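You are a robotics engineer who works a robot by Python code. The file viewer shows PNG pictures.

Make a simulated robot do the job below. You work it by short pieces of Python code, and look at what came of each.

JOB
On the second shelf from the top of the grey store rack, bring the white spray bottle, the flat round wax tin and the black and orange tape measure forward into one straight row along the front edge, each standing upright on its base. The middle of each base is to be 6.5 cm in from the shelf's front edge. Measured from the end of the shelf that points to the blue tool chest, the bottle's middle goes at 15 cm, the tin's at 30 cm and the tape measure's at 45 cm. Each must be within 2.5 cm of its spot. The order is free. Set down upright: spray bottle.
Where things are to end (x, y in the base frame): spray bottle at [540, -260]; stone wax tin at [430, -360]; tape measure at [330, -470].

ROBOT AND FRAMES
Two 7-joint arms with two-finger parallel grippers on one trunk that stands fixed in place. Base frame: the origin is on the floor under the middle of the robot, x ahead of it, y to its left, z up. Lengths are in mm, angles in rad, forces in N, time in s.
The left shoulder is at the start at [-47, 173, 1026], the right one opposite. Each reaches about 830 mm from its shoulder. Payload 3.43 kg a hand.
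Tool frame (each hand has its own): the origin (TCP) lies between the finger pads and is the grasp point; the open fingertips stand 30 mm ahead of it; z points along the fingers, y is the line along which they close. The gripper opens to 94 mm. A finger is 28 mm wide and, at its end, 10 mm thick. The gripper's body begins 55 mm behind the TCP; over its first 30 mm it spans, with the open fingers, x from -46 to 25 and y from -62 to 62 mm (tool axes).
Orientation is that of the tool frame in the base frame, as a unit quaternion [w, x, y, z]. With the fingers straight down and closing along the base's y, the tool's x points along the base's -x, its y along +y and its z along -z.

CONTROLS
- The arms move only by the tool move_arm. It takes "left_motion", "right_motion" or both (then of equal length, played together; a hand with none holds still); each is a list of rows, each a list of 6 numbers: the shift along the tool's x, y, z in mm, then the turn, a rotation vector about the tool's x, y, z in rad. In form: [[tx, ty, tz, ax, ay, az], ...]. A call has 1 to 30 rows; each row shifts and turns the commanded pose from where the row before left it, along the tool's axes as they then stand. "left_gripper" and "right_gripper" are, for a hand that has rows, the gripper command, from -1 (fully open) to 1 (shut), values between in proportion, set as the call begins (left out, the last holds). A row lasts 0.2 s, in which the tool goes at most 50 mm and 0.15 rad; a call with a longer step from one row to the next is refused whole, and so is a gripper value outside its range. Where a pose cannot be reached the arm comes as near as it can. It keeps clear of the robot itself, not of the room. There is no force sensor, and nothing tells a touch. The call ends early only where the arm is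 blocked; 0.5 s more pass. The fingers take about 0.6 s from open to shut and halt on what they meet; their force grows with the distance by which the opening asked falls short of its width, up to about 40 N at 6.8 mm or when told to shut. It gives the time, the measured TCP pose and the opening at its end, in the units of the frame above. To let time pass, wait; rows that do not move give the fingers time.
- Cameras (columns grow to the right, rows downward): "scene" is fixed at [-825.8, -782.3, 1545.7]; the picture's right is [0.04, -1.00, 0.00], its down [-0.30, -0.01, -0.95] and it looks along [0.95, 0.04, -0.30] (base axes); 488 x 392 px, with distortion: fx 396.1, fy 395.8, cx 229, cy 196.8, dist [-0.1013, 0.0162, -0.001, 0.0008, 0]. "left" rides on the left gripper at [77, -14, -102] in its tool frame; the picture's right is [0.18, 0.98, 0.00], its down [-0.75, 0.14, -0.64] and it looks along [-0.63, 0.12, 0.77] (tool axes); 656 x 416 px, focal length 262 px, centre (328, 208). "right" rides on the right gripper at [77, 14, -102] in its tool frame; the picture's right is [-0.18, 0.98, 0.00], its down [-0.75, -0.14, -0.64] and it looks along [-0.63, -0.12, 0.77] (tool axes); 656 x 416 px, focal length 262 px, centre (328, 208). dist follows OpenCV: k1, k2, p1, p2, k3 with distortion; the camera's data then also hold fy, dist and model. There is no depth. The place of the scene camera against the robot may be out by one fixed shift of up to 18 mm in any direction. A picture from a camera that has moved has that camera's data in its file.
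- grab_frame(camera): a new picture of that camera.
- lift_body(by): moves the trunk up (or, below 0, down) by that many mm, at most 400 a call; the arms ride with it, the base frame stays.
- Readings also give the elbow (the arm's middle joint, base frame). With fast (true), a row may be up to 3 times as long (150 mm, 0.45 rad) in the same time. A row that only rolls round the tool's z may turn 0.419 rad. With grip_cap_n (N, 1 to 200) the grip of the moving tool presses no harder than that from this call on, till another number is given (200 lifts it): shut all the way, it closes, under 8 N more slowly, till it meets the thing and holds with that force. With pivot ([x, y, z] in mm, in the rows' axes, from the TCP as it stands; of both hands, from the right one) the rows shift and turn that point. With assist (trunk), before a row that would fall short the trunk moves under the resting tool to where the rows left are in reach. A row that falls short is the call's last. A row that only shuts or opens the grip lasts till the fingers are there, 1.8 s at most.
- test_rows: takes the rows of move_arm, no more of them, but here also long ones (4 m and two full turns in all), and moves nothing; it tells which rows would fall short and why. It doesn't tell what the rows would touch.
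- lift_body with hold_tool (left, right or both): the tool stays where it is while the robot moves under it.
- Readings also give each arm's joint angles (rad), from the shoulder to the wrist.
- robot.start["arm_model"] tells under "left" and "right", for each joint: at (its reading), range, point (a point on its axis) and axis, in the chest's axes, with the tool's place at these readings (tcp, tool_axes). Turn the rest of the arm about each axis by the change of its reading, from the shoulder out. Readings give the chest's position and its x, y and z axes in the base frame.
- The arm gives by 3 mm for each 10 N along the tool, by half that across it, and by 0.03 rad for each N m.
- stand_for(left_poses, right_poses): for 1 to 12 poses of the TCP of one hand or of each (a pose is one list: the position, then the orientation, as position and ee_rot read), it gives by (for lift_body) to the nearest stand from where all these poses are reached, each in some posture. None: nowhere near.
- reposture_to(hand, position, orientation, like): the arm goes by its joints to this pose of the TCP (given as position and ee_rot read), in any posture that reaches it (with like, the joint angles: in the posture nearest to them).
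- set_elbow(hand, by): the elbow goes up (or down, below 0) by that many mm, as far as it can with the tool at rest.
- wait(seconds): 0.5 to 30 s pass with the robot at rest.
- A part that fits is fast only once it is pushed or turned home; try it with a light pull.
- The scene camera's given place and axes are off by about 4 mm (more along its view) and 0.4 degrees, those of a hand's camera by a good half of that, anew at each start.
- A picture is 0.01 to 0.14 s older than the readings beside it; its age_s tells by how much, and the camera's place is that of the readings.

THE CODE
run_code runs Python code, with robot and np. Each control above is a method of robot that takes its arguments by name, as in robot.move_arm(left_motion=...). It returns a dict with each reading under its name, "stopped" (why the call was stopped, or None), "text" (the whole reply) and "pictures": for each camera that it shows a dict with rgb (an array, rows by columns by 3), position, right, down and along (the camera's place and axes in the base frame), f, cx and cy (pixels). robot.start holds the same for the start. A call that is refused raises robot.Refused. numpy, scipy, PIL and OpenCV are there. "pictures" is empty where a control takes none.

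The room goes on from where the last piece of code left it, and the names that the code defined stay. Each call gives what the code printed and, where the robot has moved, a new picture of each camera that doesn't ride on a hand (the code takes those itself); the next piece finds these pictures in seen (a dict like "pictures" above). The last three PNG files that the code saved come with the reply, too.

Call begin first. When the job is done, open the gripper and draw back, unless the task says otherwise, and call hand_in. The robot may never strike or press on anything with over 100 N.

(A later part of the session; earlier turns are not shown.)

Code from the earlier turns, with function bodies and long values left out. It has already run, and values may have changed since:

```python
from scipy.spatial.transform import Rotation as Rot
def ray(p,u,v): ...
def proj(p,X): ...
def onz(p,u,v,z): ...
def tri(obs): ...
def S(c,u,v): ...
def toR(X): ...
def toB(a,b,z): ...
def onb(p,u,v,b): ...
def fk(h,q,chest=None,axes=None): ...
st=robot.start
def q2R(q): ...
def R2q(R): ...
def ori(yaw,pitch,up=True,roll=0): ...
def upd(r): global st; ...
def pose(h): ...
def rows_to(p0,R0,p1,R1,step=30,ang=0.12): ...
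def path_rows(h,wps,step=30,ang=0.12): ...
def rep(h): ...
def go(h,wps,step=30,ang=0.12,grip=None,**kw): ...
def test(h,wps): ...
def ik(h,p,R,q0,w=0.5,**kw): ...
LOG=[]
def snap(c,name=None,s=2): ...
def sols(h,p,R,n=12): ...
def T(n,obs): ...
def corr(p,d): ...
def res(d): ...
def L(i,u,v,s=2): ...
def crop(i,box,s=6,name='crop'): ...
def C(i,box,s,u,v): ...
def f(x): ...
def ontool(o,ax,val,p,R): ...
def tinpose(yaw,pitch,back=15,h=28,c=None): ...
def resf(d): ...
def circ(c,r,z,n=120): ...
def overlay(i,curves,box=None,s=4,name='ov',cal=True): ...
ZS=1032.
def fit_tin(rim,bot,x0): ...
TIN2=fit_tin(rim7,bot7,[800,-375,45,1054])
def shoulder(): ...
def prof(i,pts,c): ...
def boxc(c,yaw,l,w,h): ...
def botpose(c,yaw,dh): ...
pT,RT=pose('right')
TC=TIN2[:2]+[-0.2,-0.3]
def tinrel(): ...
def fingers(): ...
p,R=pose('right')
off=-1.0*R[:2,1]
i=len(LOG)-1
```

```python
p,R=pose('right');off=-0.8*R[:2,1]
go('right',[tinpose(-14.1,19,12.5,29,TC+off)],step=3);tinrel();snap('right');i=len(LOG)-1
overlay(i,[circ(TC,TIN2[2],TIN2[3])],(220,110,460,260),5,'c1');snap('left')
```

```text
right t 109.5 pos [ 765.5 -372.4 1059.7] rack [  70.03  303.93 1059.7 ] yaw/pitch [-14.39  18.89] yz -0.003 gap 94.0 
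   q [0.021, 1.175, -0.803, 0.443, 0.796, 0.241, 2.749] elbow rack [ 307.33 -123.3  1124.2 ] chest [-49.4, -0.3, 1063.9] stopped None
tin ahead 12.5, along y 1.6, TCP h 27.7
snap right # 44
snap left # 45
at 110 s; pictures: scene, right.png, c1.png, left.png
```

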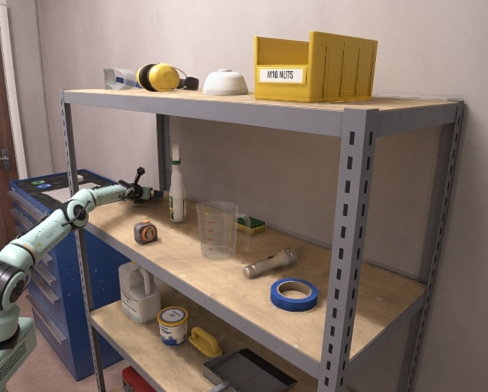

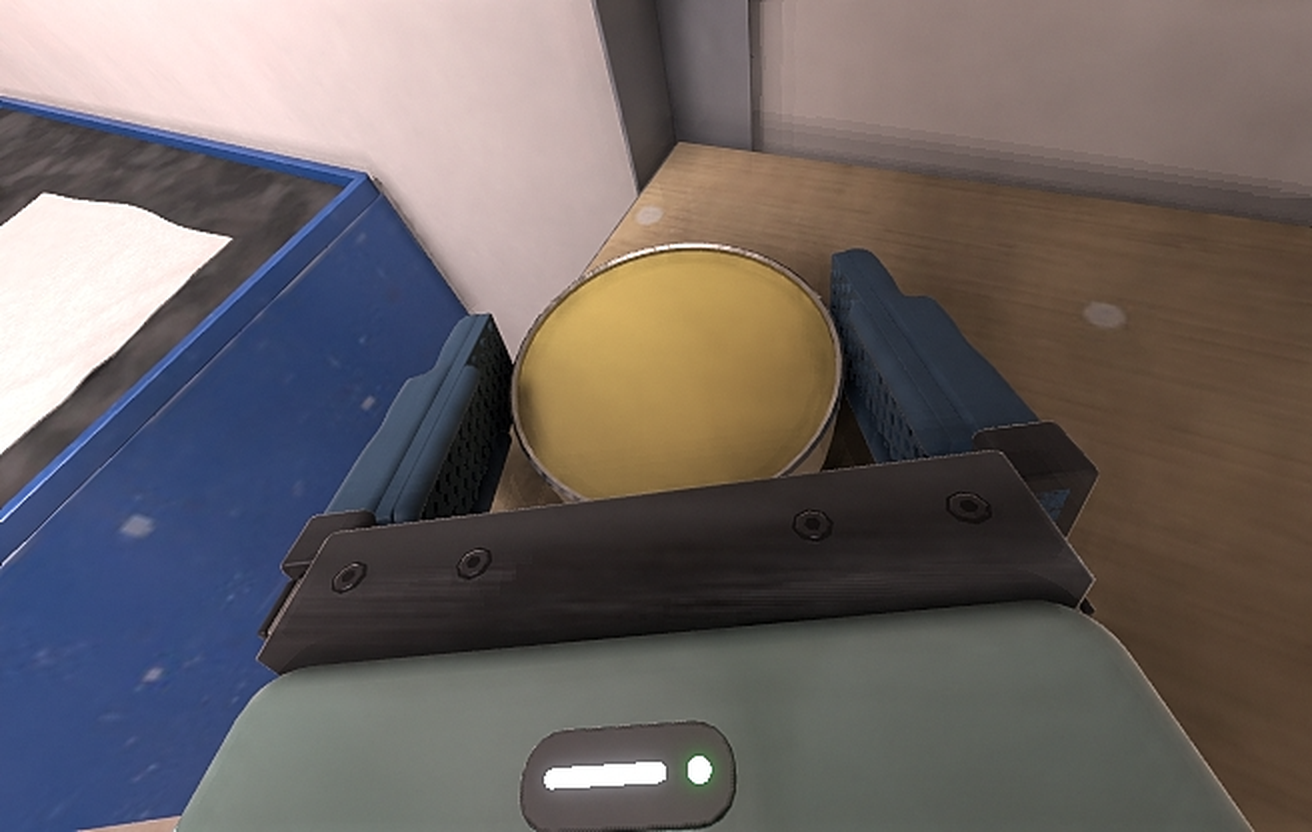

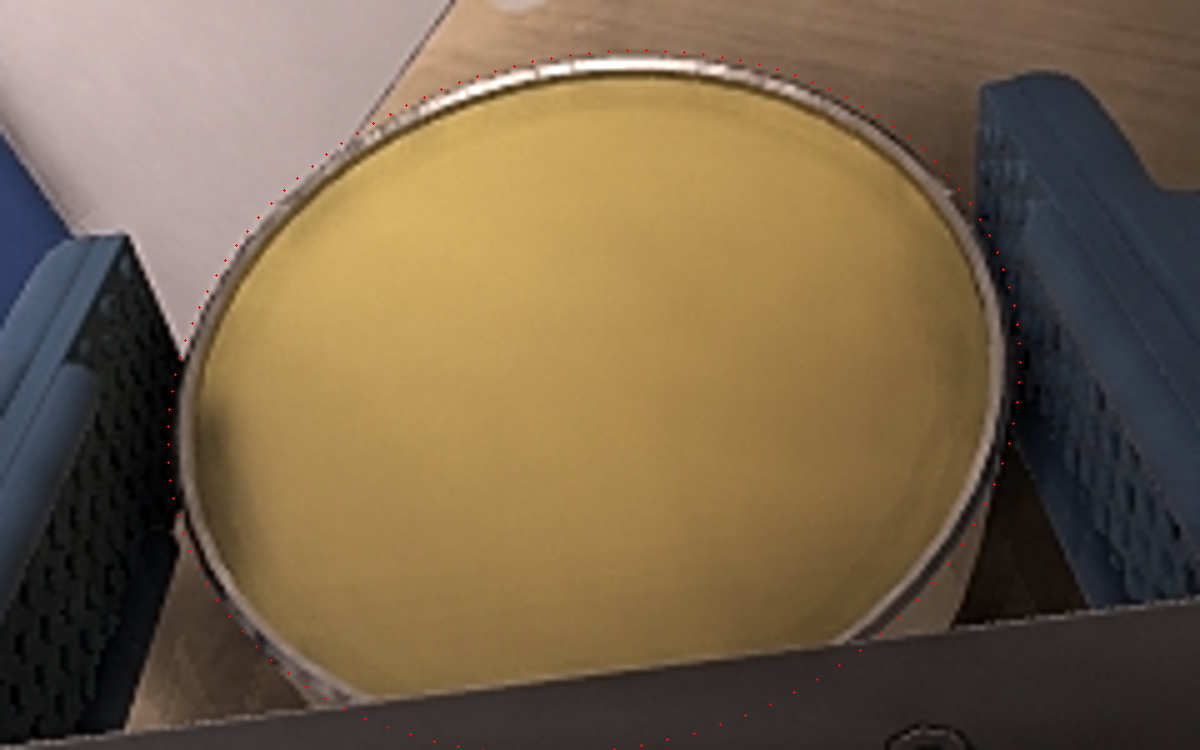

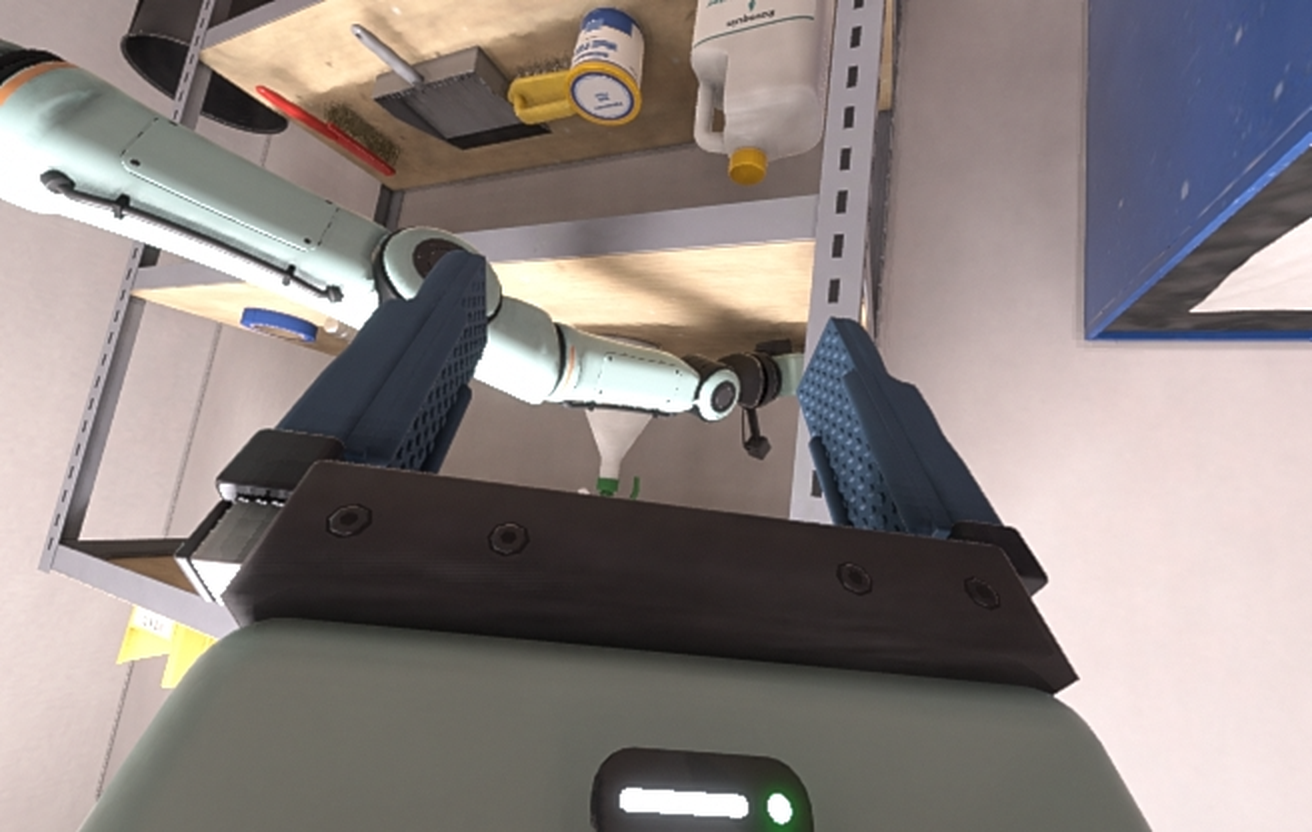

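```python
upd(robot.move_arm(right_motion=[[0]*6],right_gripper=1,grip_cap_n=22));upd(robot.wait(seconds=0.5));rep('right');tinrel();snap('right','v1')
pg,Rg=pose('right')
if st['right_finger_gap']>83:
    go('right',[(pg+[-10,2.5,14],Rg)],step=4);snap('right','v2')
```

```text
right t 110.9 pos [ 765.4 -372.6 1059.4] rack [  70.24  304.   1059.4 ] yaw/pitch [-13.95  18.75] yz 0.004 gap 88.8 
   q [0.024, 1.169, -0.782, 0.449, 0.798, 0.236, 2.719] elbow rack [ 309.74 -123.59 1126.3 ] chest [-48.9, -0.7, 1063.8] stopped None
tin ahead 12.5, along y 1.4, TCP h 27.4
snap right # 46
right t 112.3 pos [ 756.2 -371.  1073.1] rack [  75.61  296.37 1073.1 ] yaw/pitch [-14.04  18.85] yz 0.003 gap 88.4 
   q [-0.023, 1.054, -0.661, 0.637, 0.803, 0.161, 2.567] elbow rack [ 314.12 -135.61 1162.5 ] chest [-48.9, -0.7, 1063.8] stopped None
snap right # 47
at 112 s; pictures: scene, v1.png, v2.png
```

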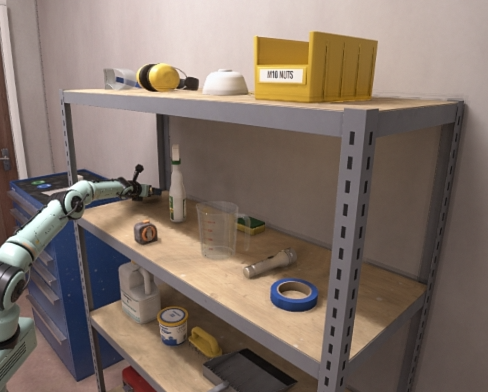

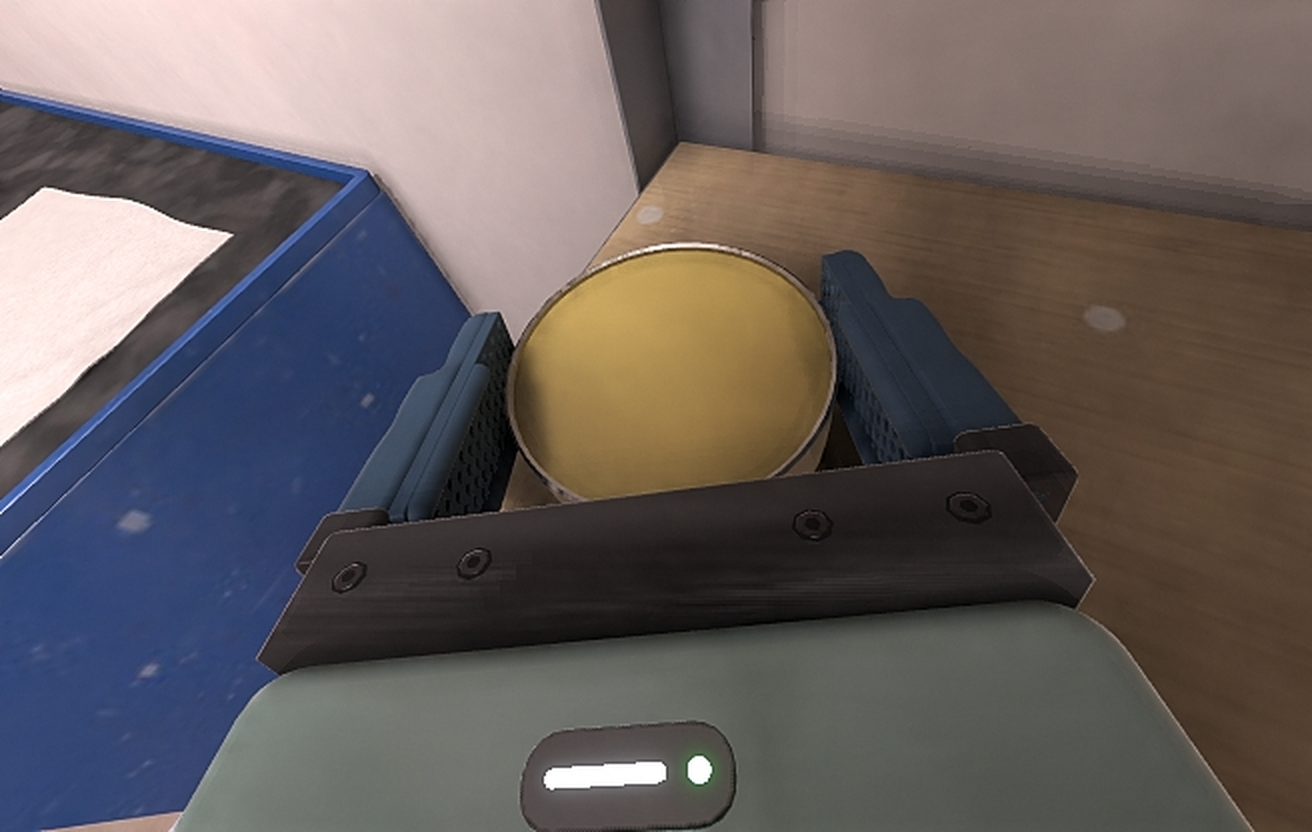

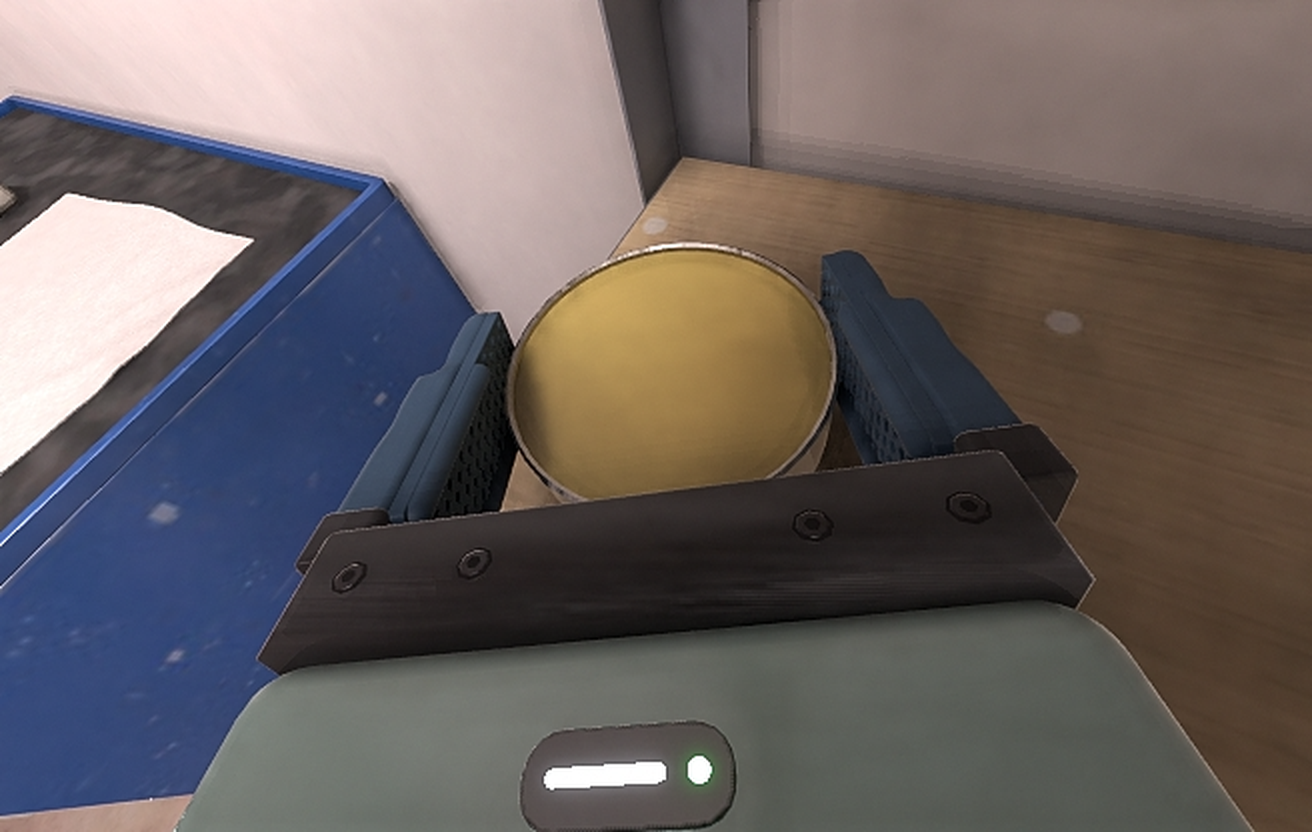

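```python
TT=toB(301,64.5,0)[:2]
def tinhold(c,yaw,dh): return tinpose(yaw,18.75,12.5,27.4+dh,c)
go('right',[tinhold(toB(135,230,0)[:2],-14,28)],step=12,ang=.04)
go('right',[tinhold(toB(215,150,0)[:2],-20,30)],step=12,ang=.04);snap('right')
```

```text
right t 114.6 pos [ 656.2 -363.9 1088. ] rack [ 141.3   220.63 1088.  ] yaw/pitch [-14.02  18.76] yz 0.003 gap 88.4 
   q [0.185, 0.562, -0.007, 1.424, 0.461, -0.274, 2.389] elbow rack [ 418.21 -153.57 1274.6 ] chest [-49.0, -0.6, 1063.8] stopped None
right t 117.1 pos [ 540.6 -359.1 1088.4] rack [ 219.65  135.5  1088.4 ] yaw/pitch [-20.14  18.68] yz 0.000 gap 88.4 
   q [0.23, 0.264, 0.049, 1.95, 0.44, -0.555, 2.47] elbow rack [ 479.65 -204.69 1327.7 ] chest [-49.1, -0.7, 1063.8] stopped None
snap right # 48
at 117 s; pictures: scene, right.png
```

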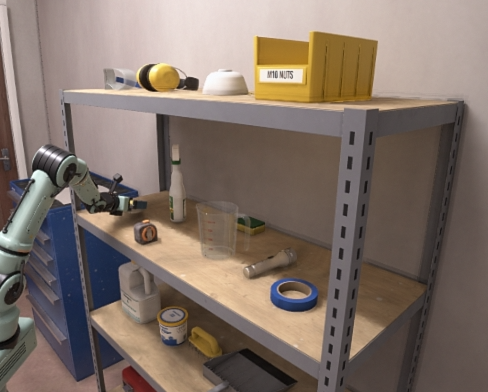

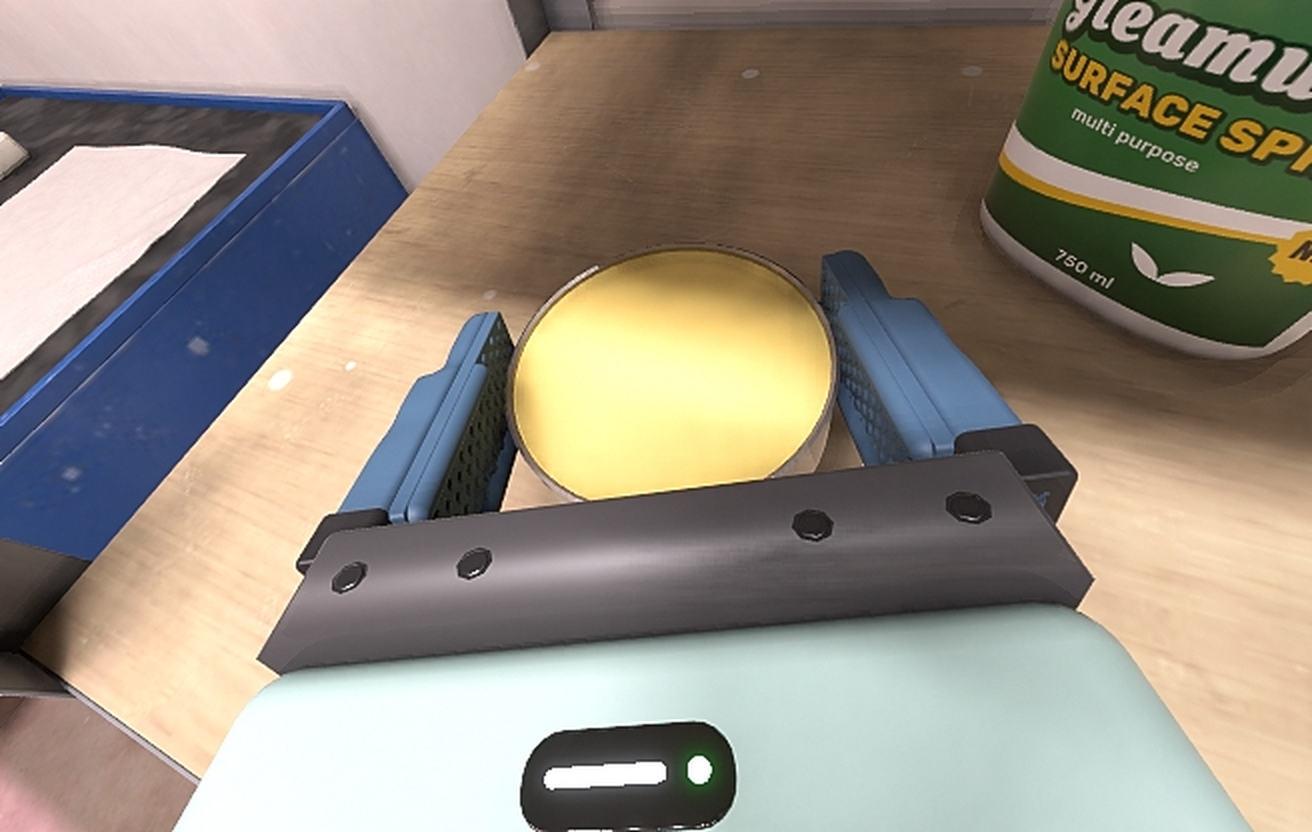

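```python
w=[tinhold(TT,-30,22),tinhold(TT,-30,0)]
test('right',w)
go('right',w[:1],step=12,ang=.04);snap('right','v1')
go('right',[tinhold(TT,-30,5)],step=5)
go('right',[tinhold(TT,-30,-0.7)],step=2);snap('right','v2');snap('left')
```

```text
every row is in reach
right t 119.5 pos [ 423.4 -362.  1080.2] rack [ 304.57   54.68 1080.2 ] yaw/pitch [-29.83  18.86] yz 0.001 gap 88.4 
   q [0.227, 0.023, 0.038, 2.367, 0.536, -0.799, 2.513] elbow rack [ 524.06 -261.68 1355.5 ] chest [-49.0, -0.7, 1063.8] stopped None
snap right # 49
right t 120.9 pos [ 423.2 -359.2 1066.1] rack [ 302.74   52.55 1066.1 ] yaw/pitch [-30.32  18.81] yz -0.001 gap 88.4 
   q [0.23, 0.065, 0.037, 2.384, 0.511, -0.855, 2.553] elbow rack [ 515.57 -253.91 1352.6 ] chest [-49.0, -0.7, 1063.8] stopped None
right t 122.2 pos [ 421.3 -360.5 1059.5] rack [ 305.     52.13 1059.5 ] yaw/pitch [-29.74  18.75] yz 0.002 gap 88.4 
   q [0.241, 0.077, 0.03, 2.391, 0.469, -0.862, 2.58] elbow rack [ 513.31 -247.97 1352.3 ] chest [-49.0, -0.6, 1063.8] stopped None
snap right # 50
snap left # 51
at 122 s; pictures: scene, v1.png, v2.png, left.png
```

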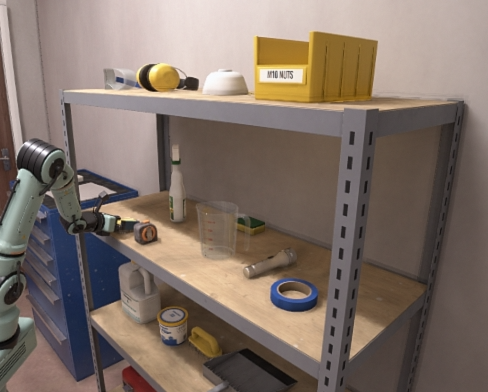

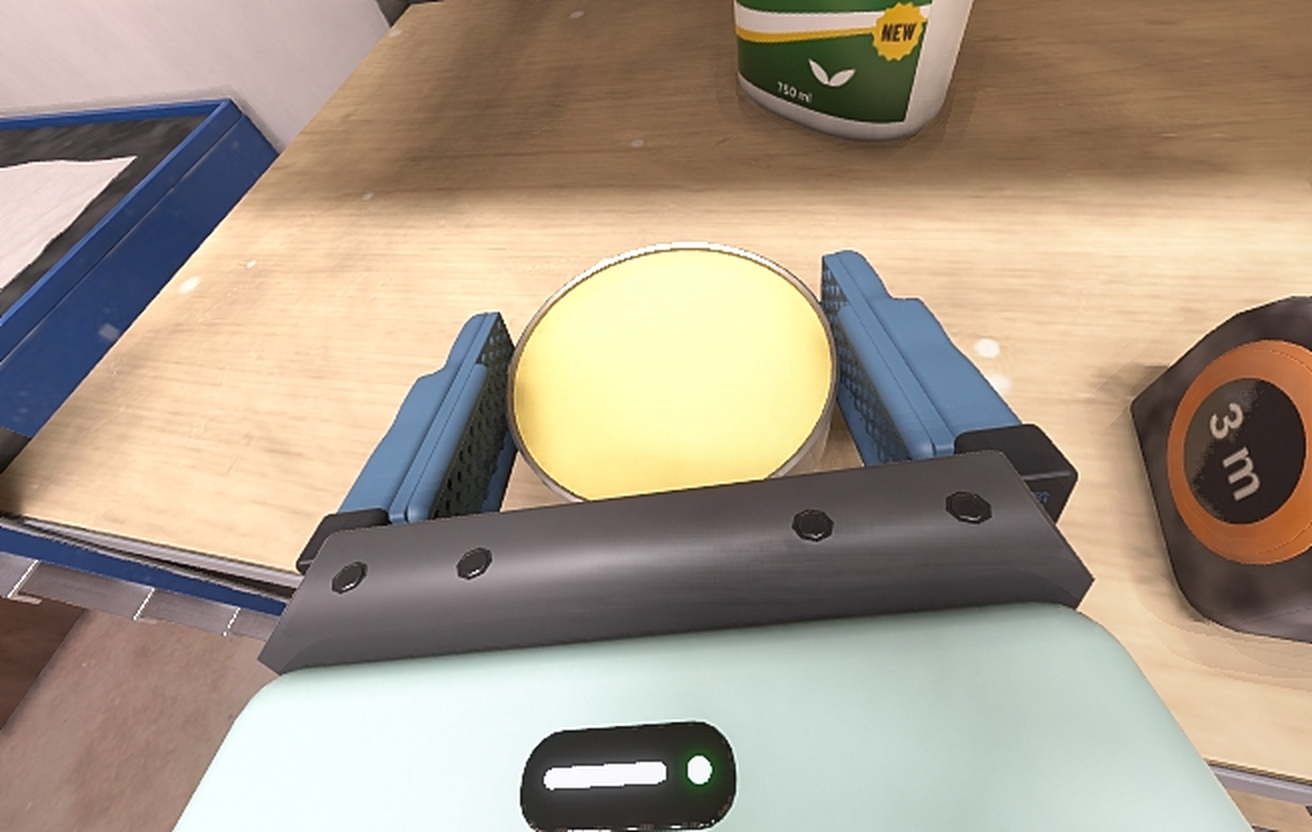

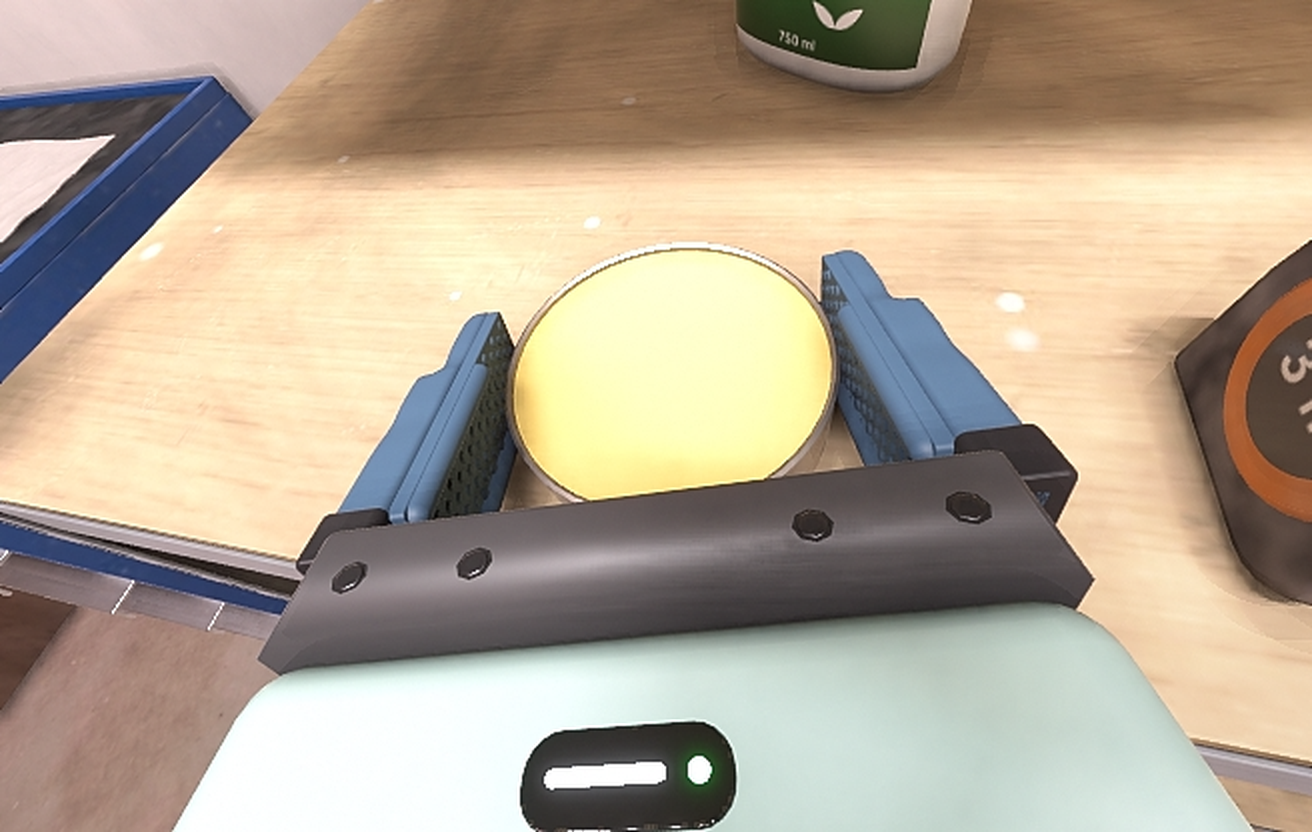

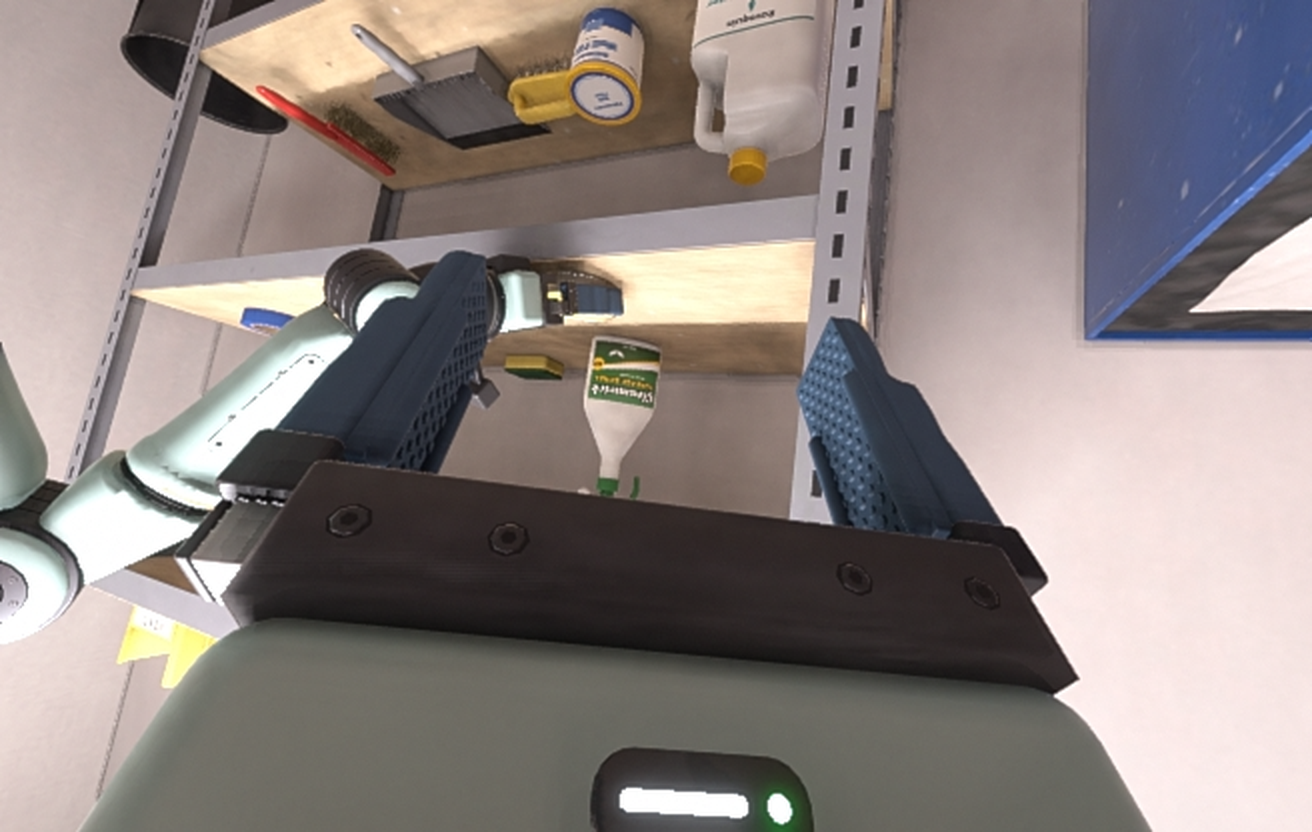

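```python
upd(robot.move_arm(right_motion=[[0]*6],right_gripper=-1));upd(robot.wait(seconds=0.5));rep('right');snap('right','v1')
p,R=pose('right')
go('right',[(p+[0,0,32],None)],step=4)
go('right',[(p+[-10,6,120],None)],step=15);snap('right','v2')
```

```text
right t 123.3 pos [ 420.4 -361.8 1058. ] rack [ 306.55   52.41 1058.  ] yaw/pitch [-29.67  18.58] yz 0.002 gap 94.0 
   q [0.243, 0.08, 0.028, 2.395, 0.464, -0.866, 2.585] elbow rack [ 514.51 -246.9  1350.9 ] chest [-49.0, -0.7, 1063.8] stopped None
snap right # 52
right t 125.4 pos [ 420.4 -360.3 1089.8] rack [ 305.49   51.35 1089.8 ] yaw/pitch [-29.65  18.64] yz 0.002 gap 94.0 
   q [0.22, -0.007, 0.044, 2.365, 0.565, -0.777, 2.478] elbow rack [ 526.04 -272.43 1360.7 ] chest [-49.0, -0.7, 1063.8] stopped None
right t 127.1 pos [ 412.  -355.9 1178.6] rack [ 308.32   42.3  1178.6 ] yaw/pitch [-29.67  18.73] yz 0.003 gap 94.0 
   q [0.202, -0.206, 0.127, 2.255, 0.97, -0.595, 2.065] elbow rack [ 563.66 -326.74 1368.1 ] chest [-49.0, -0.7, 1063.8] stopped None
snap right # 53
at 127 s; pictures: scene, v1.png, v2.png
```

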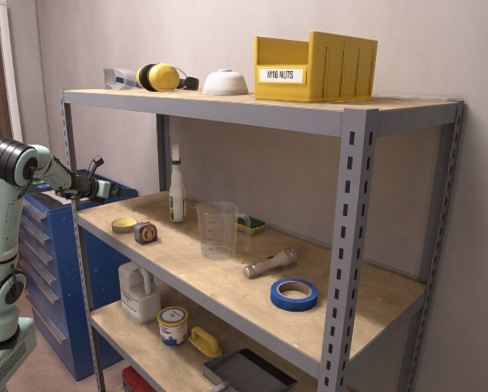

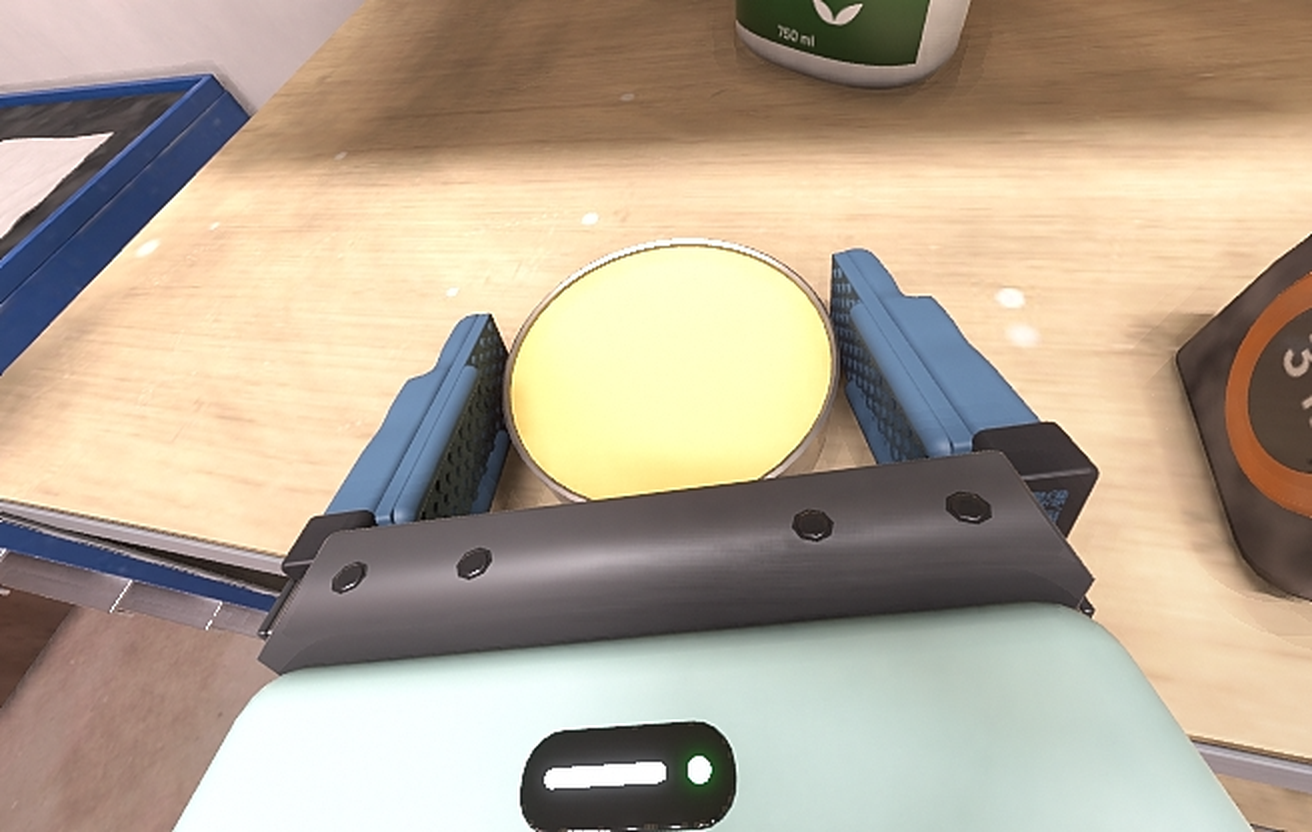

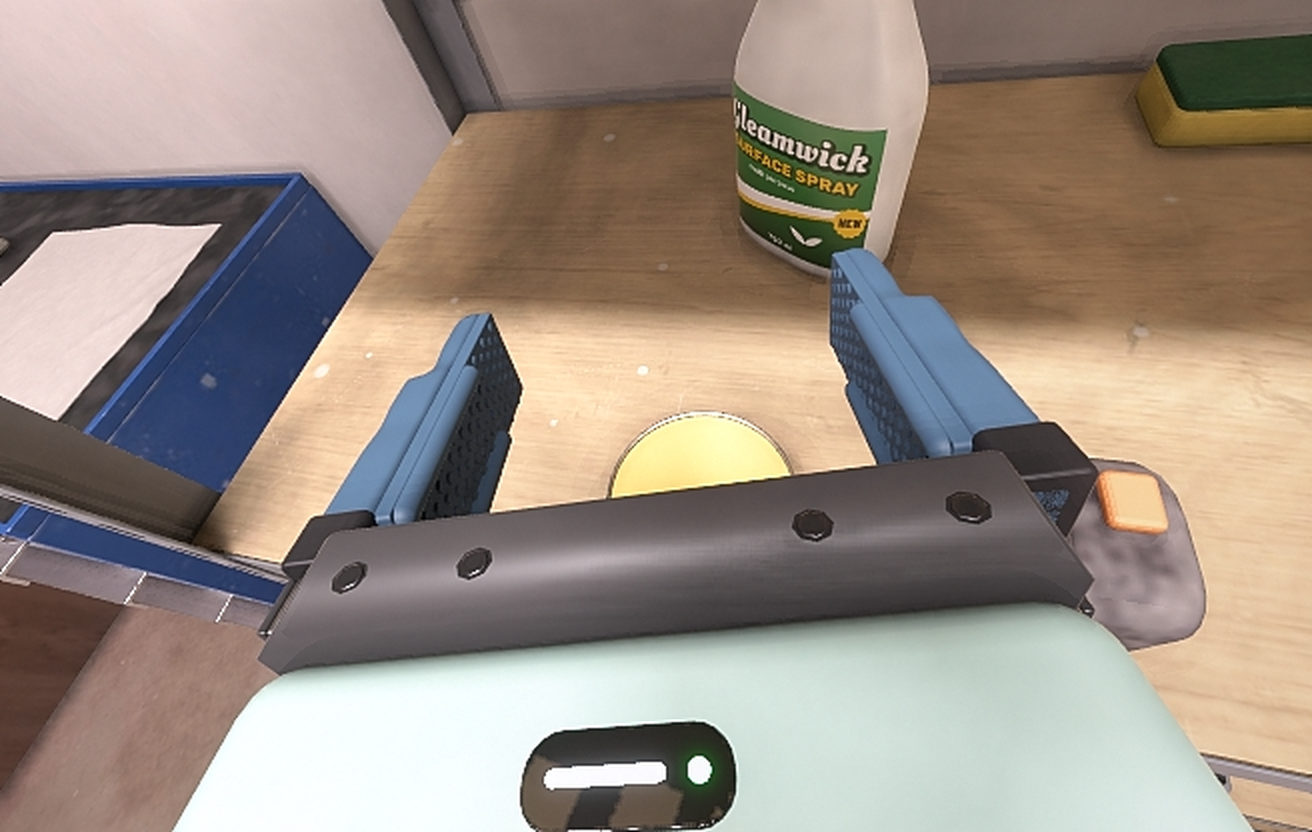

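```python
NK2=(pT+RT[:,2]*11)[:2]
w=[(toB(380,110,1225),ori(-15,4)),tinpose(-10,0,115,190,NK2)]
test('right',w+[tinpose(-10,0,11,187.5,NK2)])
go('right',w,step=20,ang=.06);snap('right','v1')
go('right',[tinpose(-10,0,60,188,NK2)],step=12);snap('right','v2');i=len(LOG)-1
overlay(i,[circ(NK2,13.5,ZS+h,60) for h in (178,190,202)]+[circ(NK2,16.5,ZS+h,60) for h in (205.5,222)],(250,0,420,200),5,'c1')
```

```text
every row is in reach
right t 129.9 pos [ 430.9 -517.  1220.9] rack [ 408.87  169.58 1220.9 ] yaw/pitch [-10.47  -0.3 ] yz -0.005 gap 94.0 
   q [-1.066, -0.616, -1.302, 1.869, -0.463, -0.227, 2.681] elbow rack [ 694.19 -241.74 1256.  ] chest [-51.2, 0.4, 1063.0] stopped None
snap right # 54
right t 131.4 pos [ 489.5 -524.6 1219.2] rack [ 372.81  216.39 1219.2 ] yaw/pitch [-9.82  0.09] yz -0.001 gap 94.0 
   q [-1.372, -0.616, -1.52, 1.684, -0.356, -0.187, 2.546] elbow rack [ 667.96 -195.14 1246.1 ] chest [-49.4, 0.6, 1064.4] stopped None
snap right # 55
at 131 s; pictures: scene, v1.png, v2.png, c1.png
```

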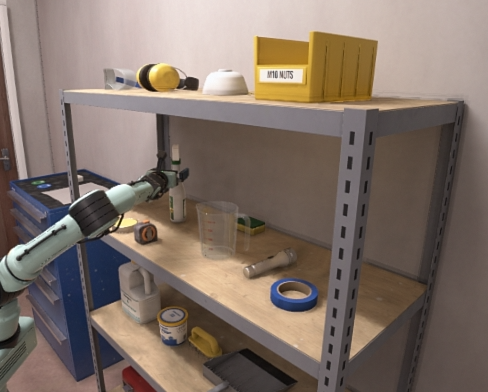

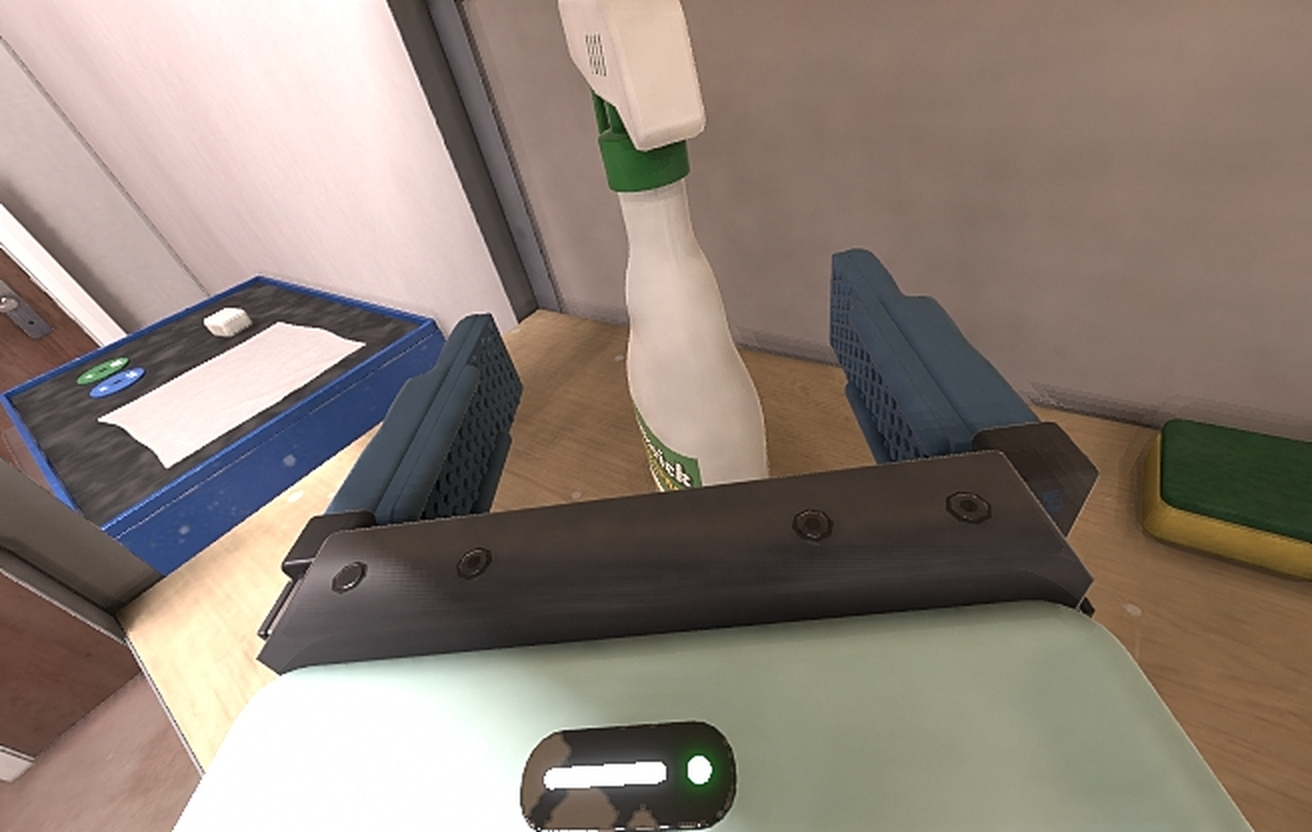

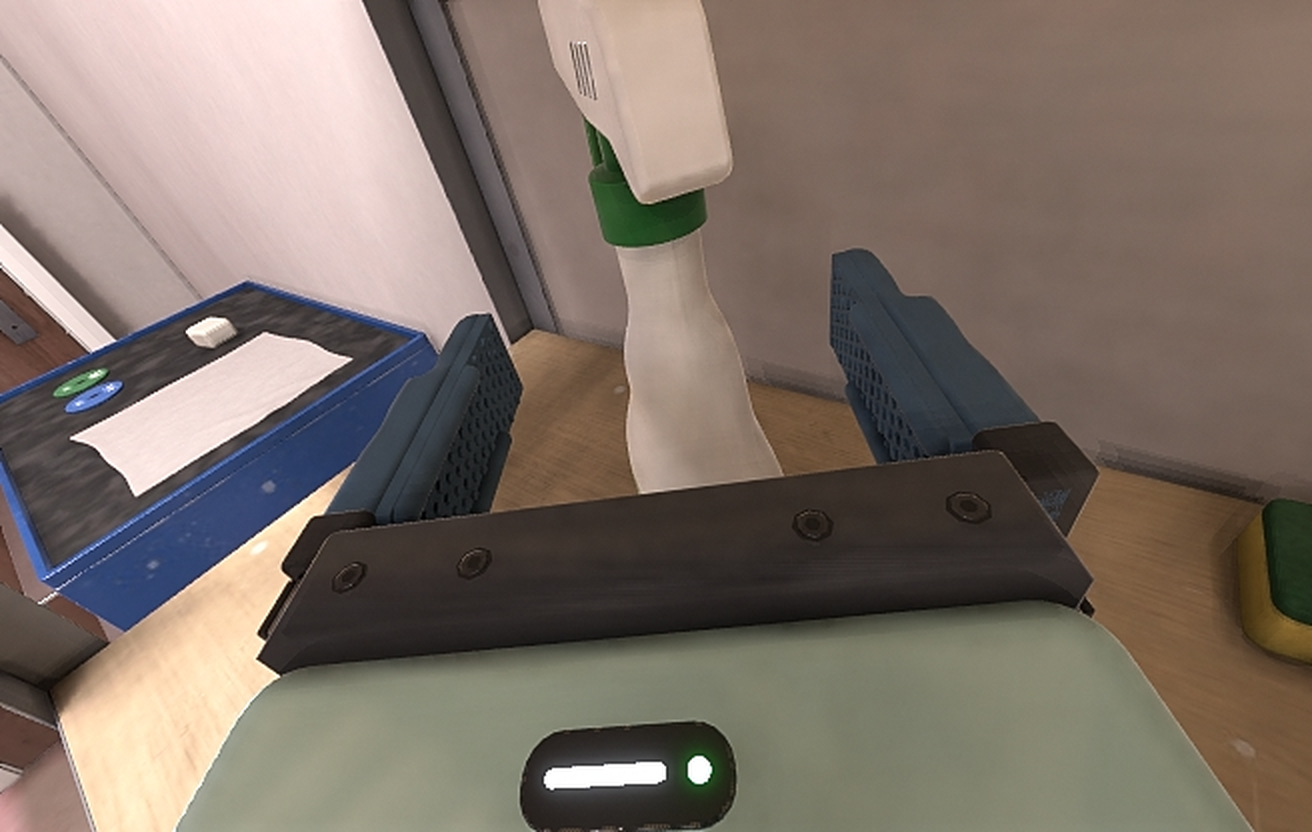

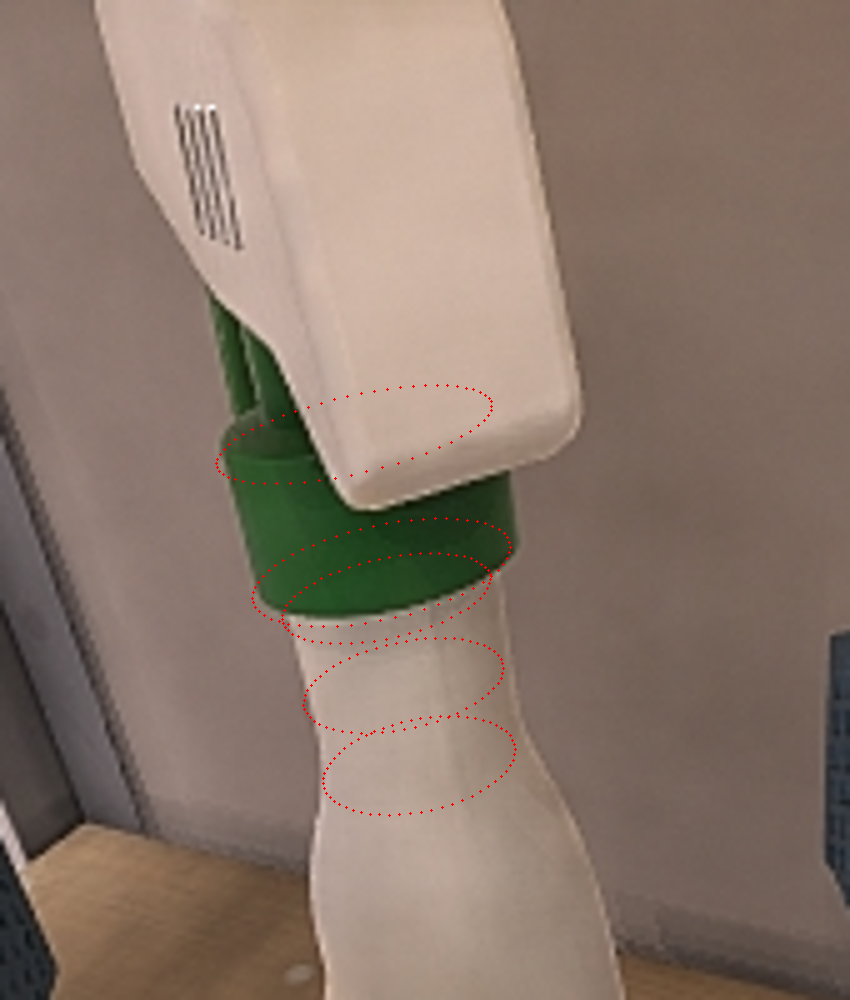

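```python
BT=toB(151,64.5,0)[:2]
wg=[tinpose(-10,0,11,187.5,NK2)]
wc=[botpose(NK2,-10,22),botpose(toB(200,190,0)[:2],5,22),botpose(BT,18,20)]
test('right',wg+wc+[botpose(BT,18,0),tinpose(18,0,130,195,BT)])
q=np.array(st['right_joint angles'])
p0,R0=pose('right')
for p1,R1 in wg+wc:
    for s in np.linspace(.2,1,5):
        q,e=ik('right',p0+(p1-p0)*s,R0@Rot.from_rotvec(Rot.from_matrix(R0.T@R1).as_rotvec()*s).as_matrix(),q)
    p0,R0=p1,R1;print(q,round(e,1),toR(fk('right',q)[2][3]).round())
```

```text
every row is in reach
[-1.64 -0.64 -1.72  1.48 -0.34 -0.14  2.52] 0.0 [ 632. -160. 1234.]
[-1.65 -0.59 -1.72  1.44 -0.32 -0.09  2.54] 0.0 [ 626. -164. 1245.]
[-1.86 -0.59 -1.75  1.55 -0.32 -0.11  2.53] 0.0 [ 589. -148. 1249.]
[-1.69 -0.56 -1.49  1.88 -0.32 -0.17  2.55] 0.0 [ 610. -169. 1261.]
at 131 s; pictures: scene
```

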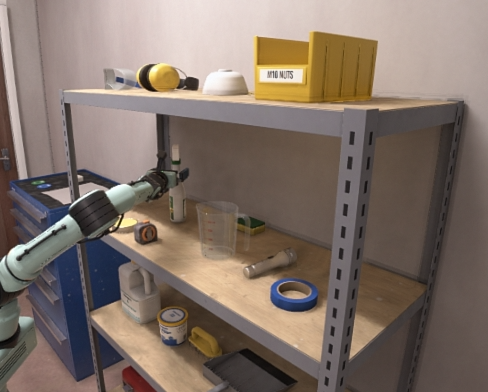

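```python
go('right',wg,step=10);snap('right','v1')
upd(robot.move_arm(right_motion=[[0]*6],right_gripper=1,grip_cap_n=35));upd(robot.wait(seconds=0.5));rep('right');snap('right','v1')
pg,Rg=pose('right')
if 26<st['right_finger_gap']<36:
    go('right',[(pg+[0,0,20],Rg)],step=4);snap('right','v2');snap('left')
```

```text
right t 132.9 pos [ 535.3 -535.8 1220.9] rack [ 348.34  256.7  1220.9 ] yaw/pitch [-9.9   0.09] yz -0.003 gap 94.0 
   q [-1.621, -0.637, -1.7, 1.489, -0.326, -0.134, 2.503] elbow rack [ 634.16 -162.19 1233.  ] chest [-49.4, 0.6, 1064.4] stopped None
snap right # 56
right t 135.4 pos [ 533.8 -533.8 1220.7] rack [ 347.99  254.22 1220.7 ] yaw/pitch [-9.82  0.06] yz 0.004 gap 30.4 
   q [-1.621, -0.637, -1.7, 1.491, -0.328, -0.138, 2.498] elbow rack [ 634.16 -162.19 1233.  ] chest [-49.6, 0.7, 1064.4] stopped None
snap right # 57
right t 137.0 pos [ 533.3 -536.1 1241.2] rack [ 349.97  255.49 1241.2 ] yaw/pitch [-9.99  0.01] yz -0.001 gap 30.4 
   q [-1.628, -0.602, -1.695, 1.45, -0.297, -0.096, 2.505] elbow rack [ 626.45 -161.56 1241.2 ] chest [-49.0, 0.1, 1064.4] stopped None
snap right # 58
snap left # 59
at 137 s; pictures: scene, v1.png, v2.png, left.png
```

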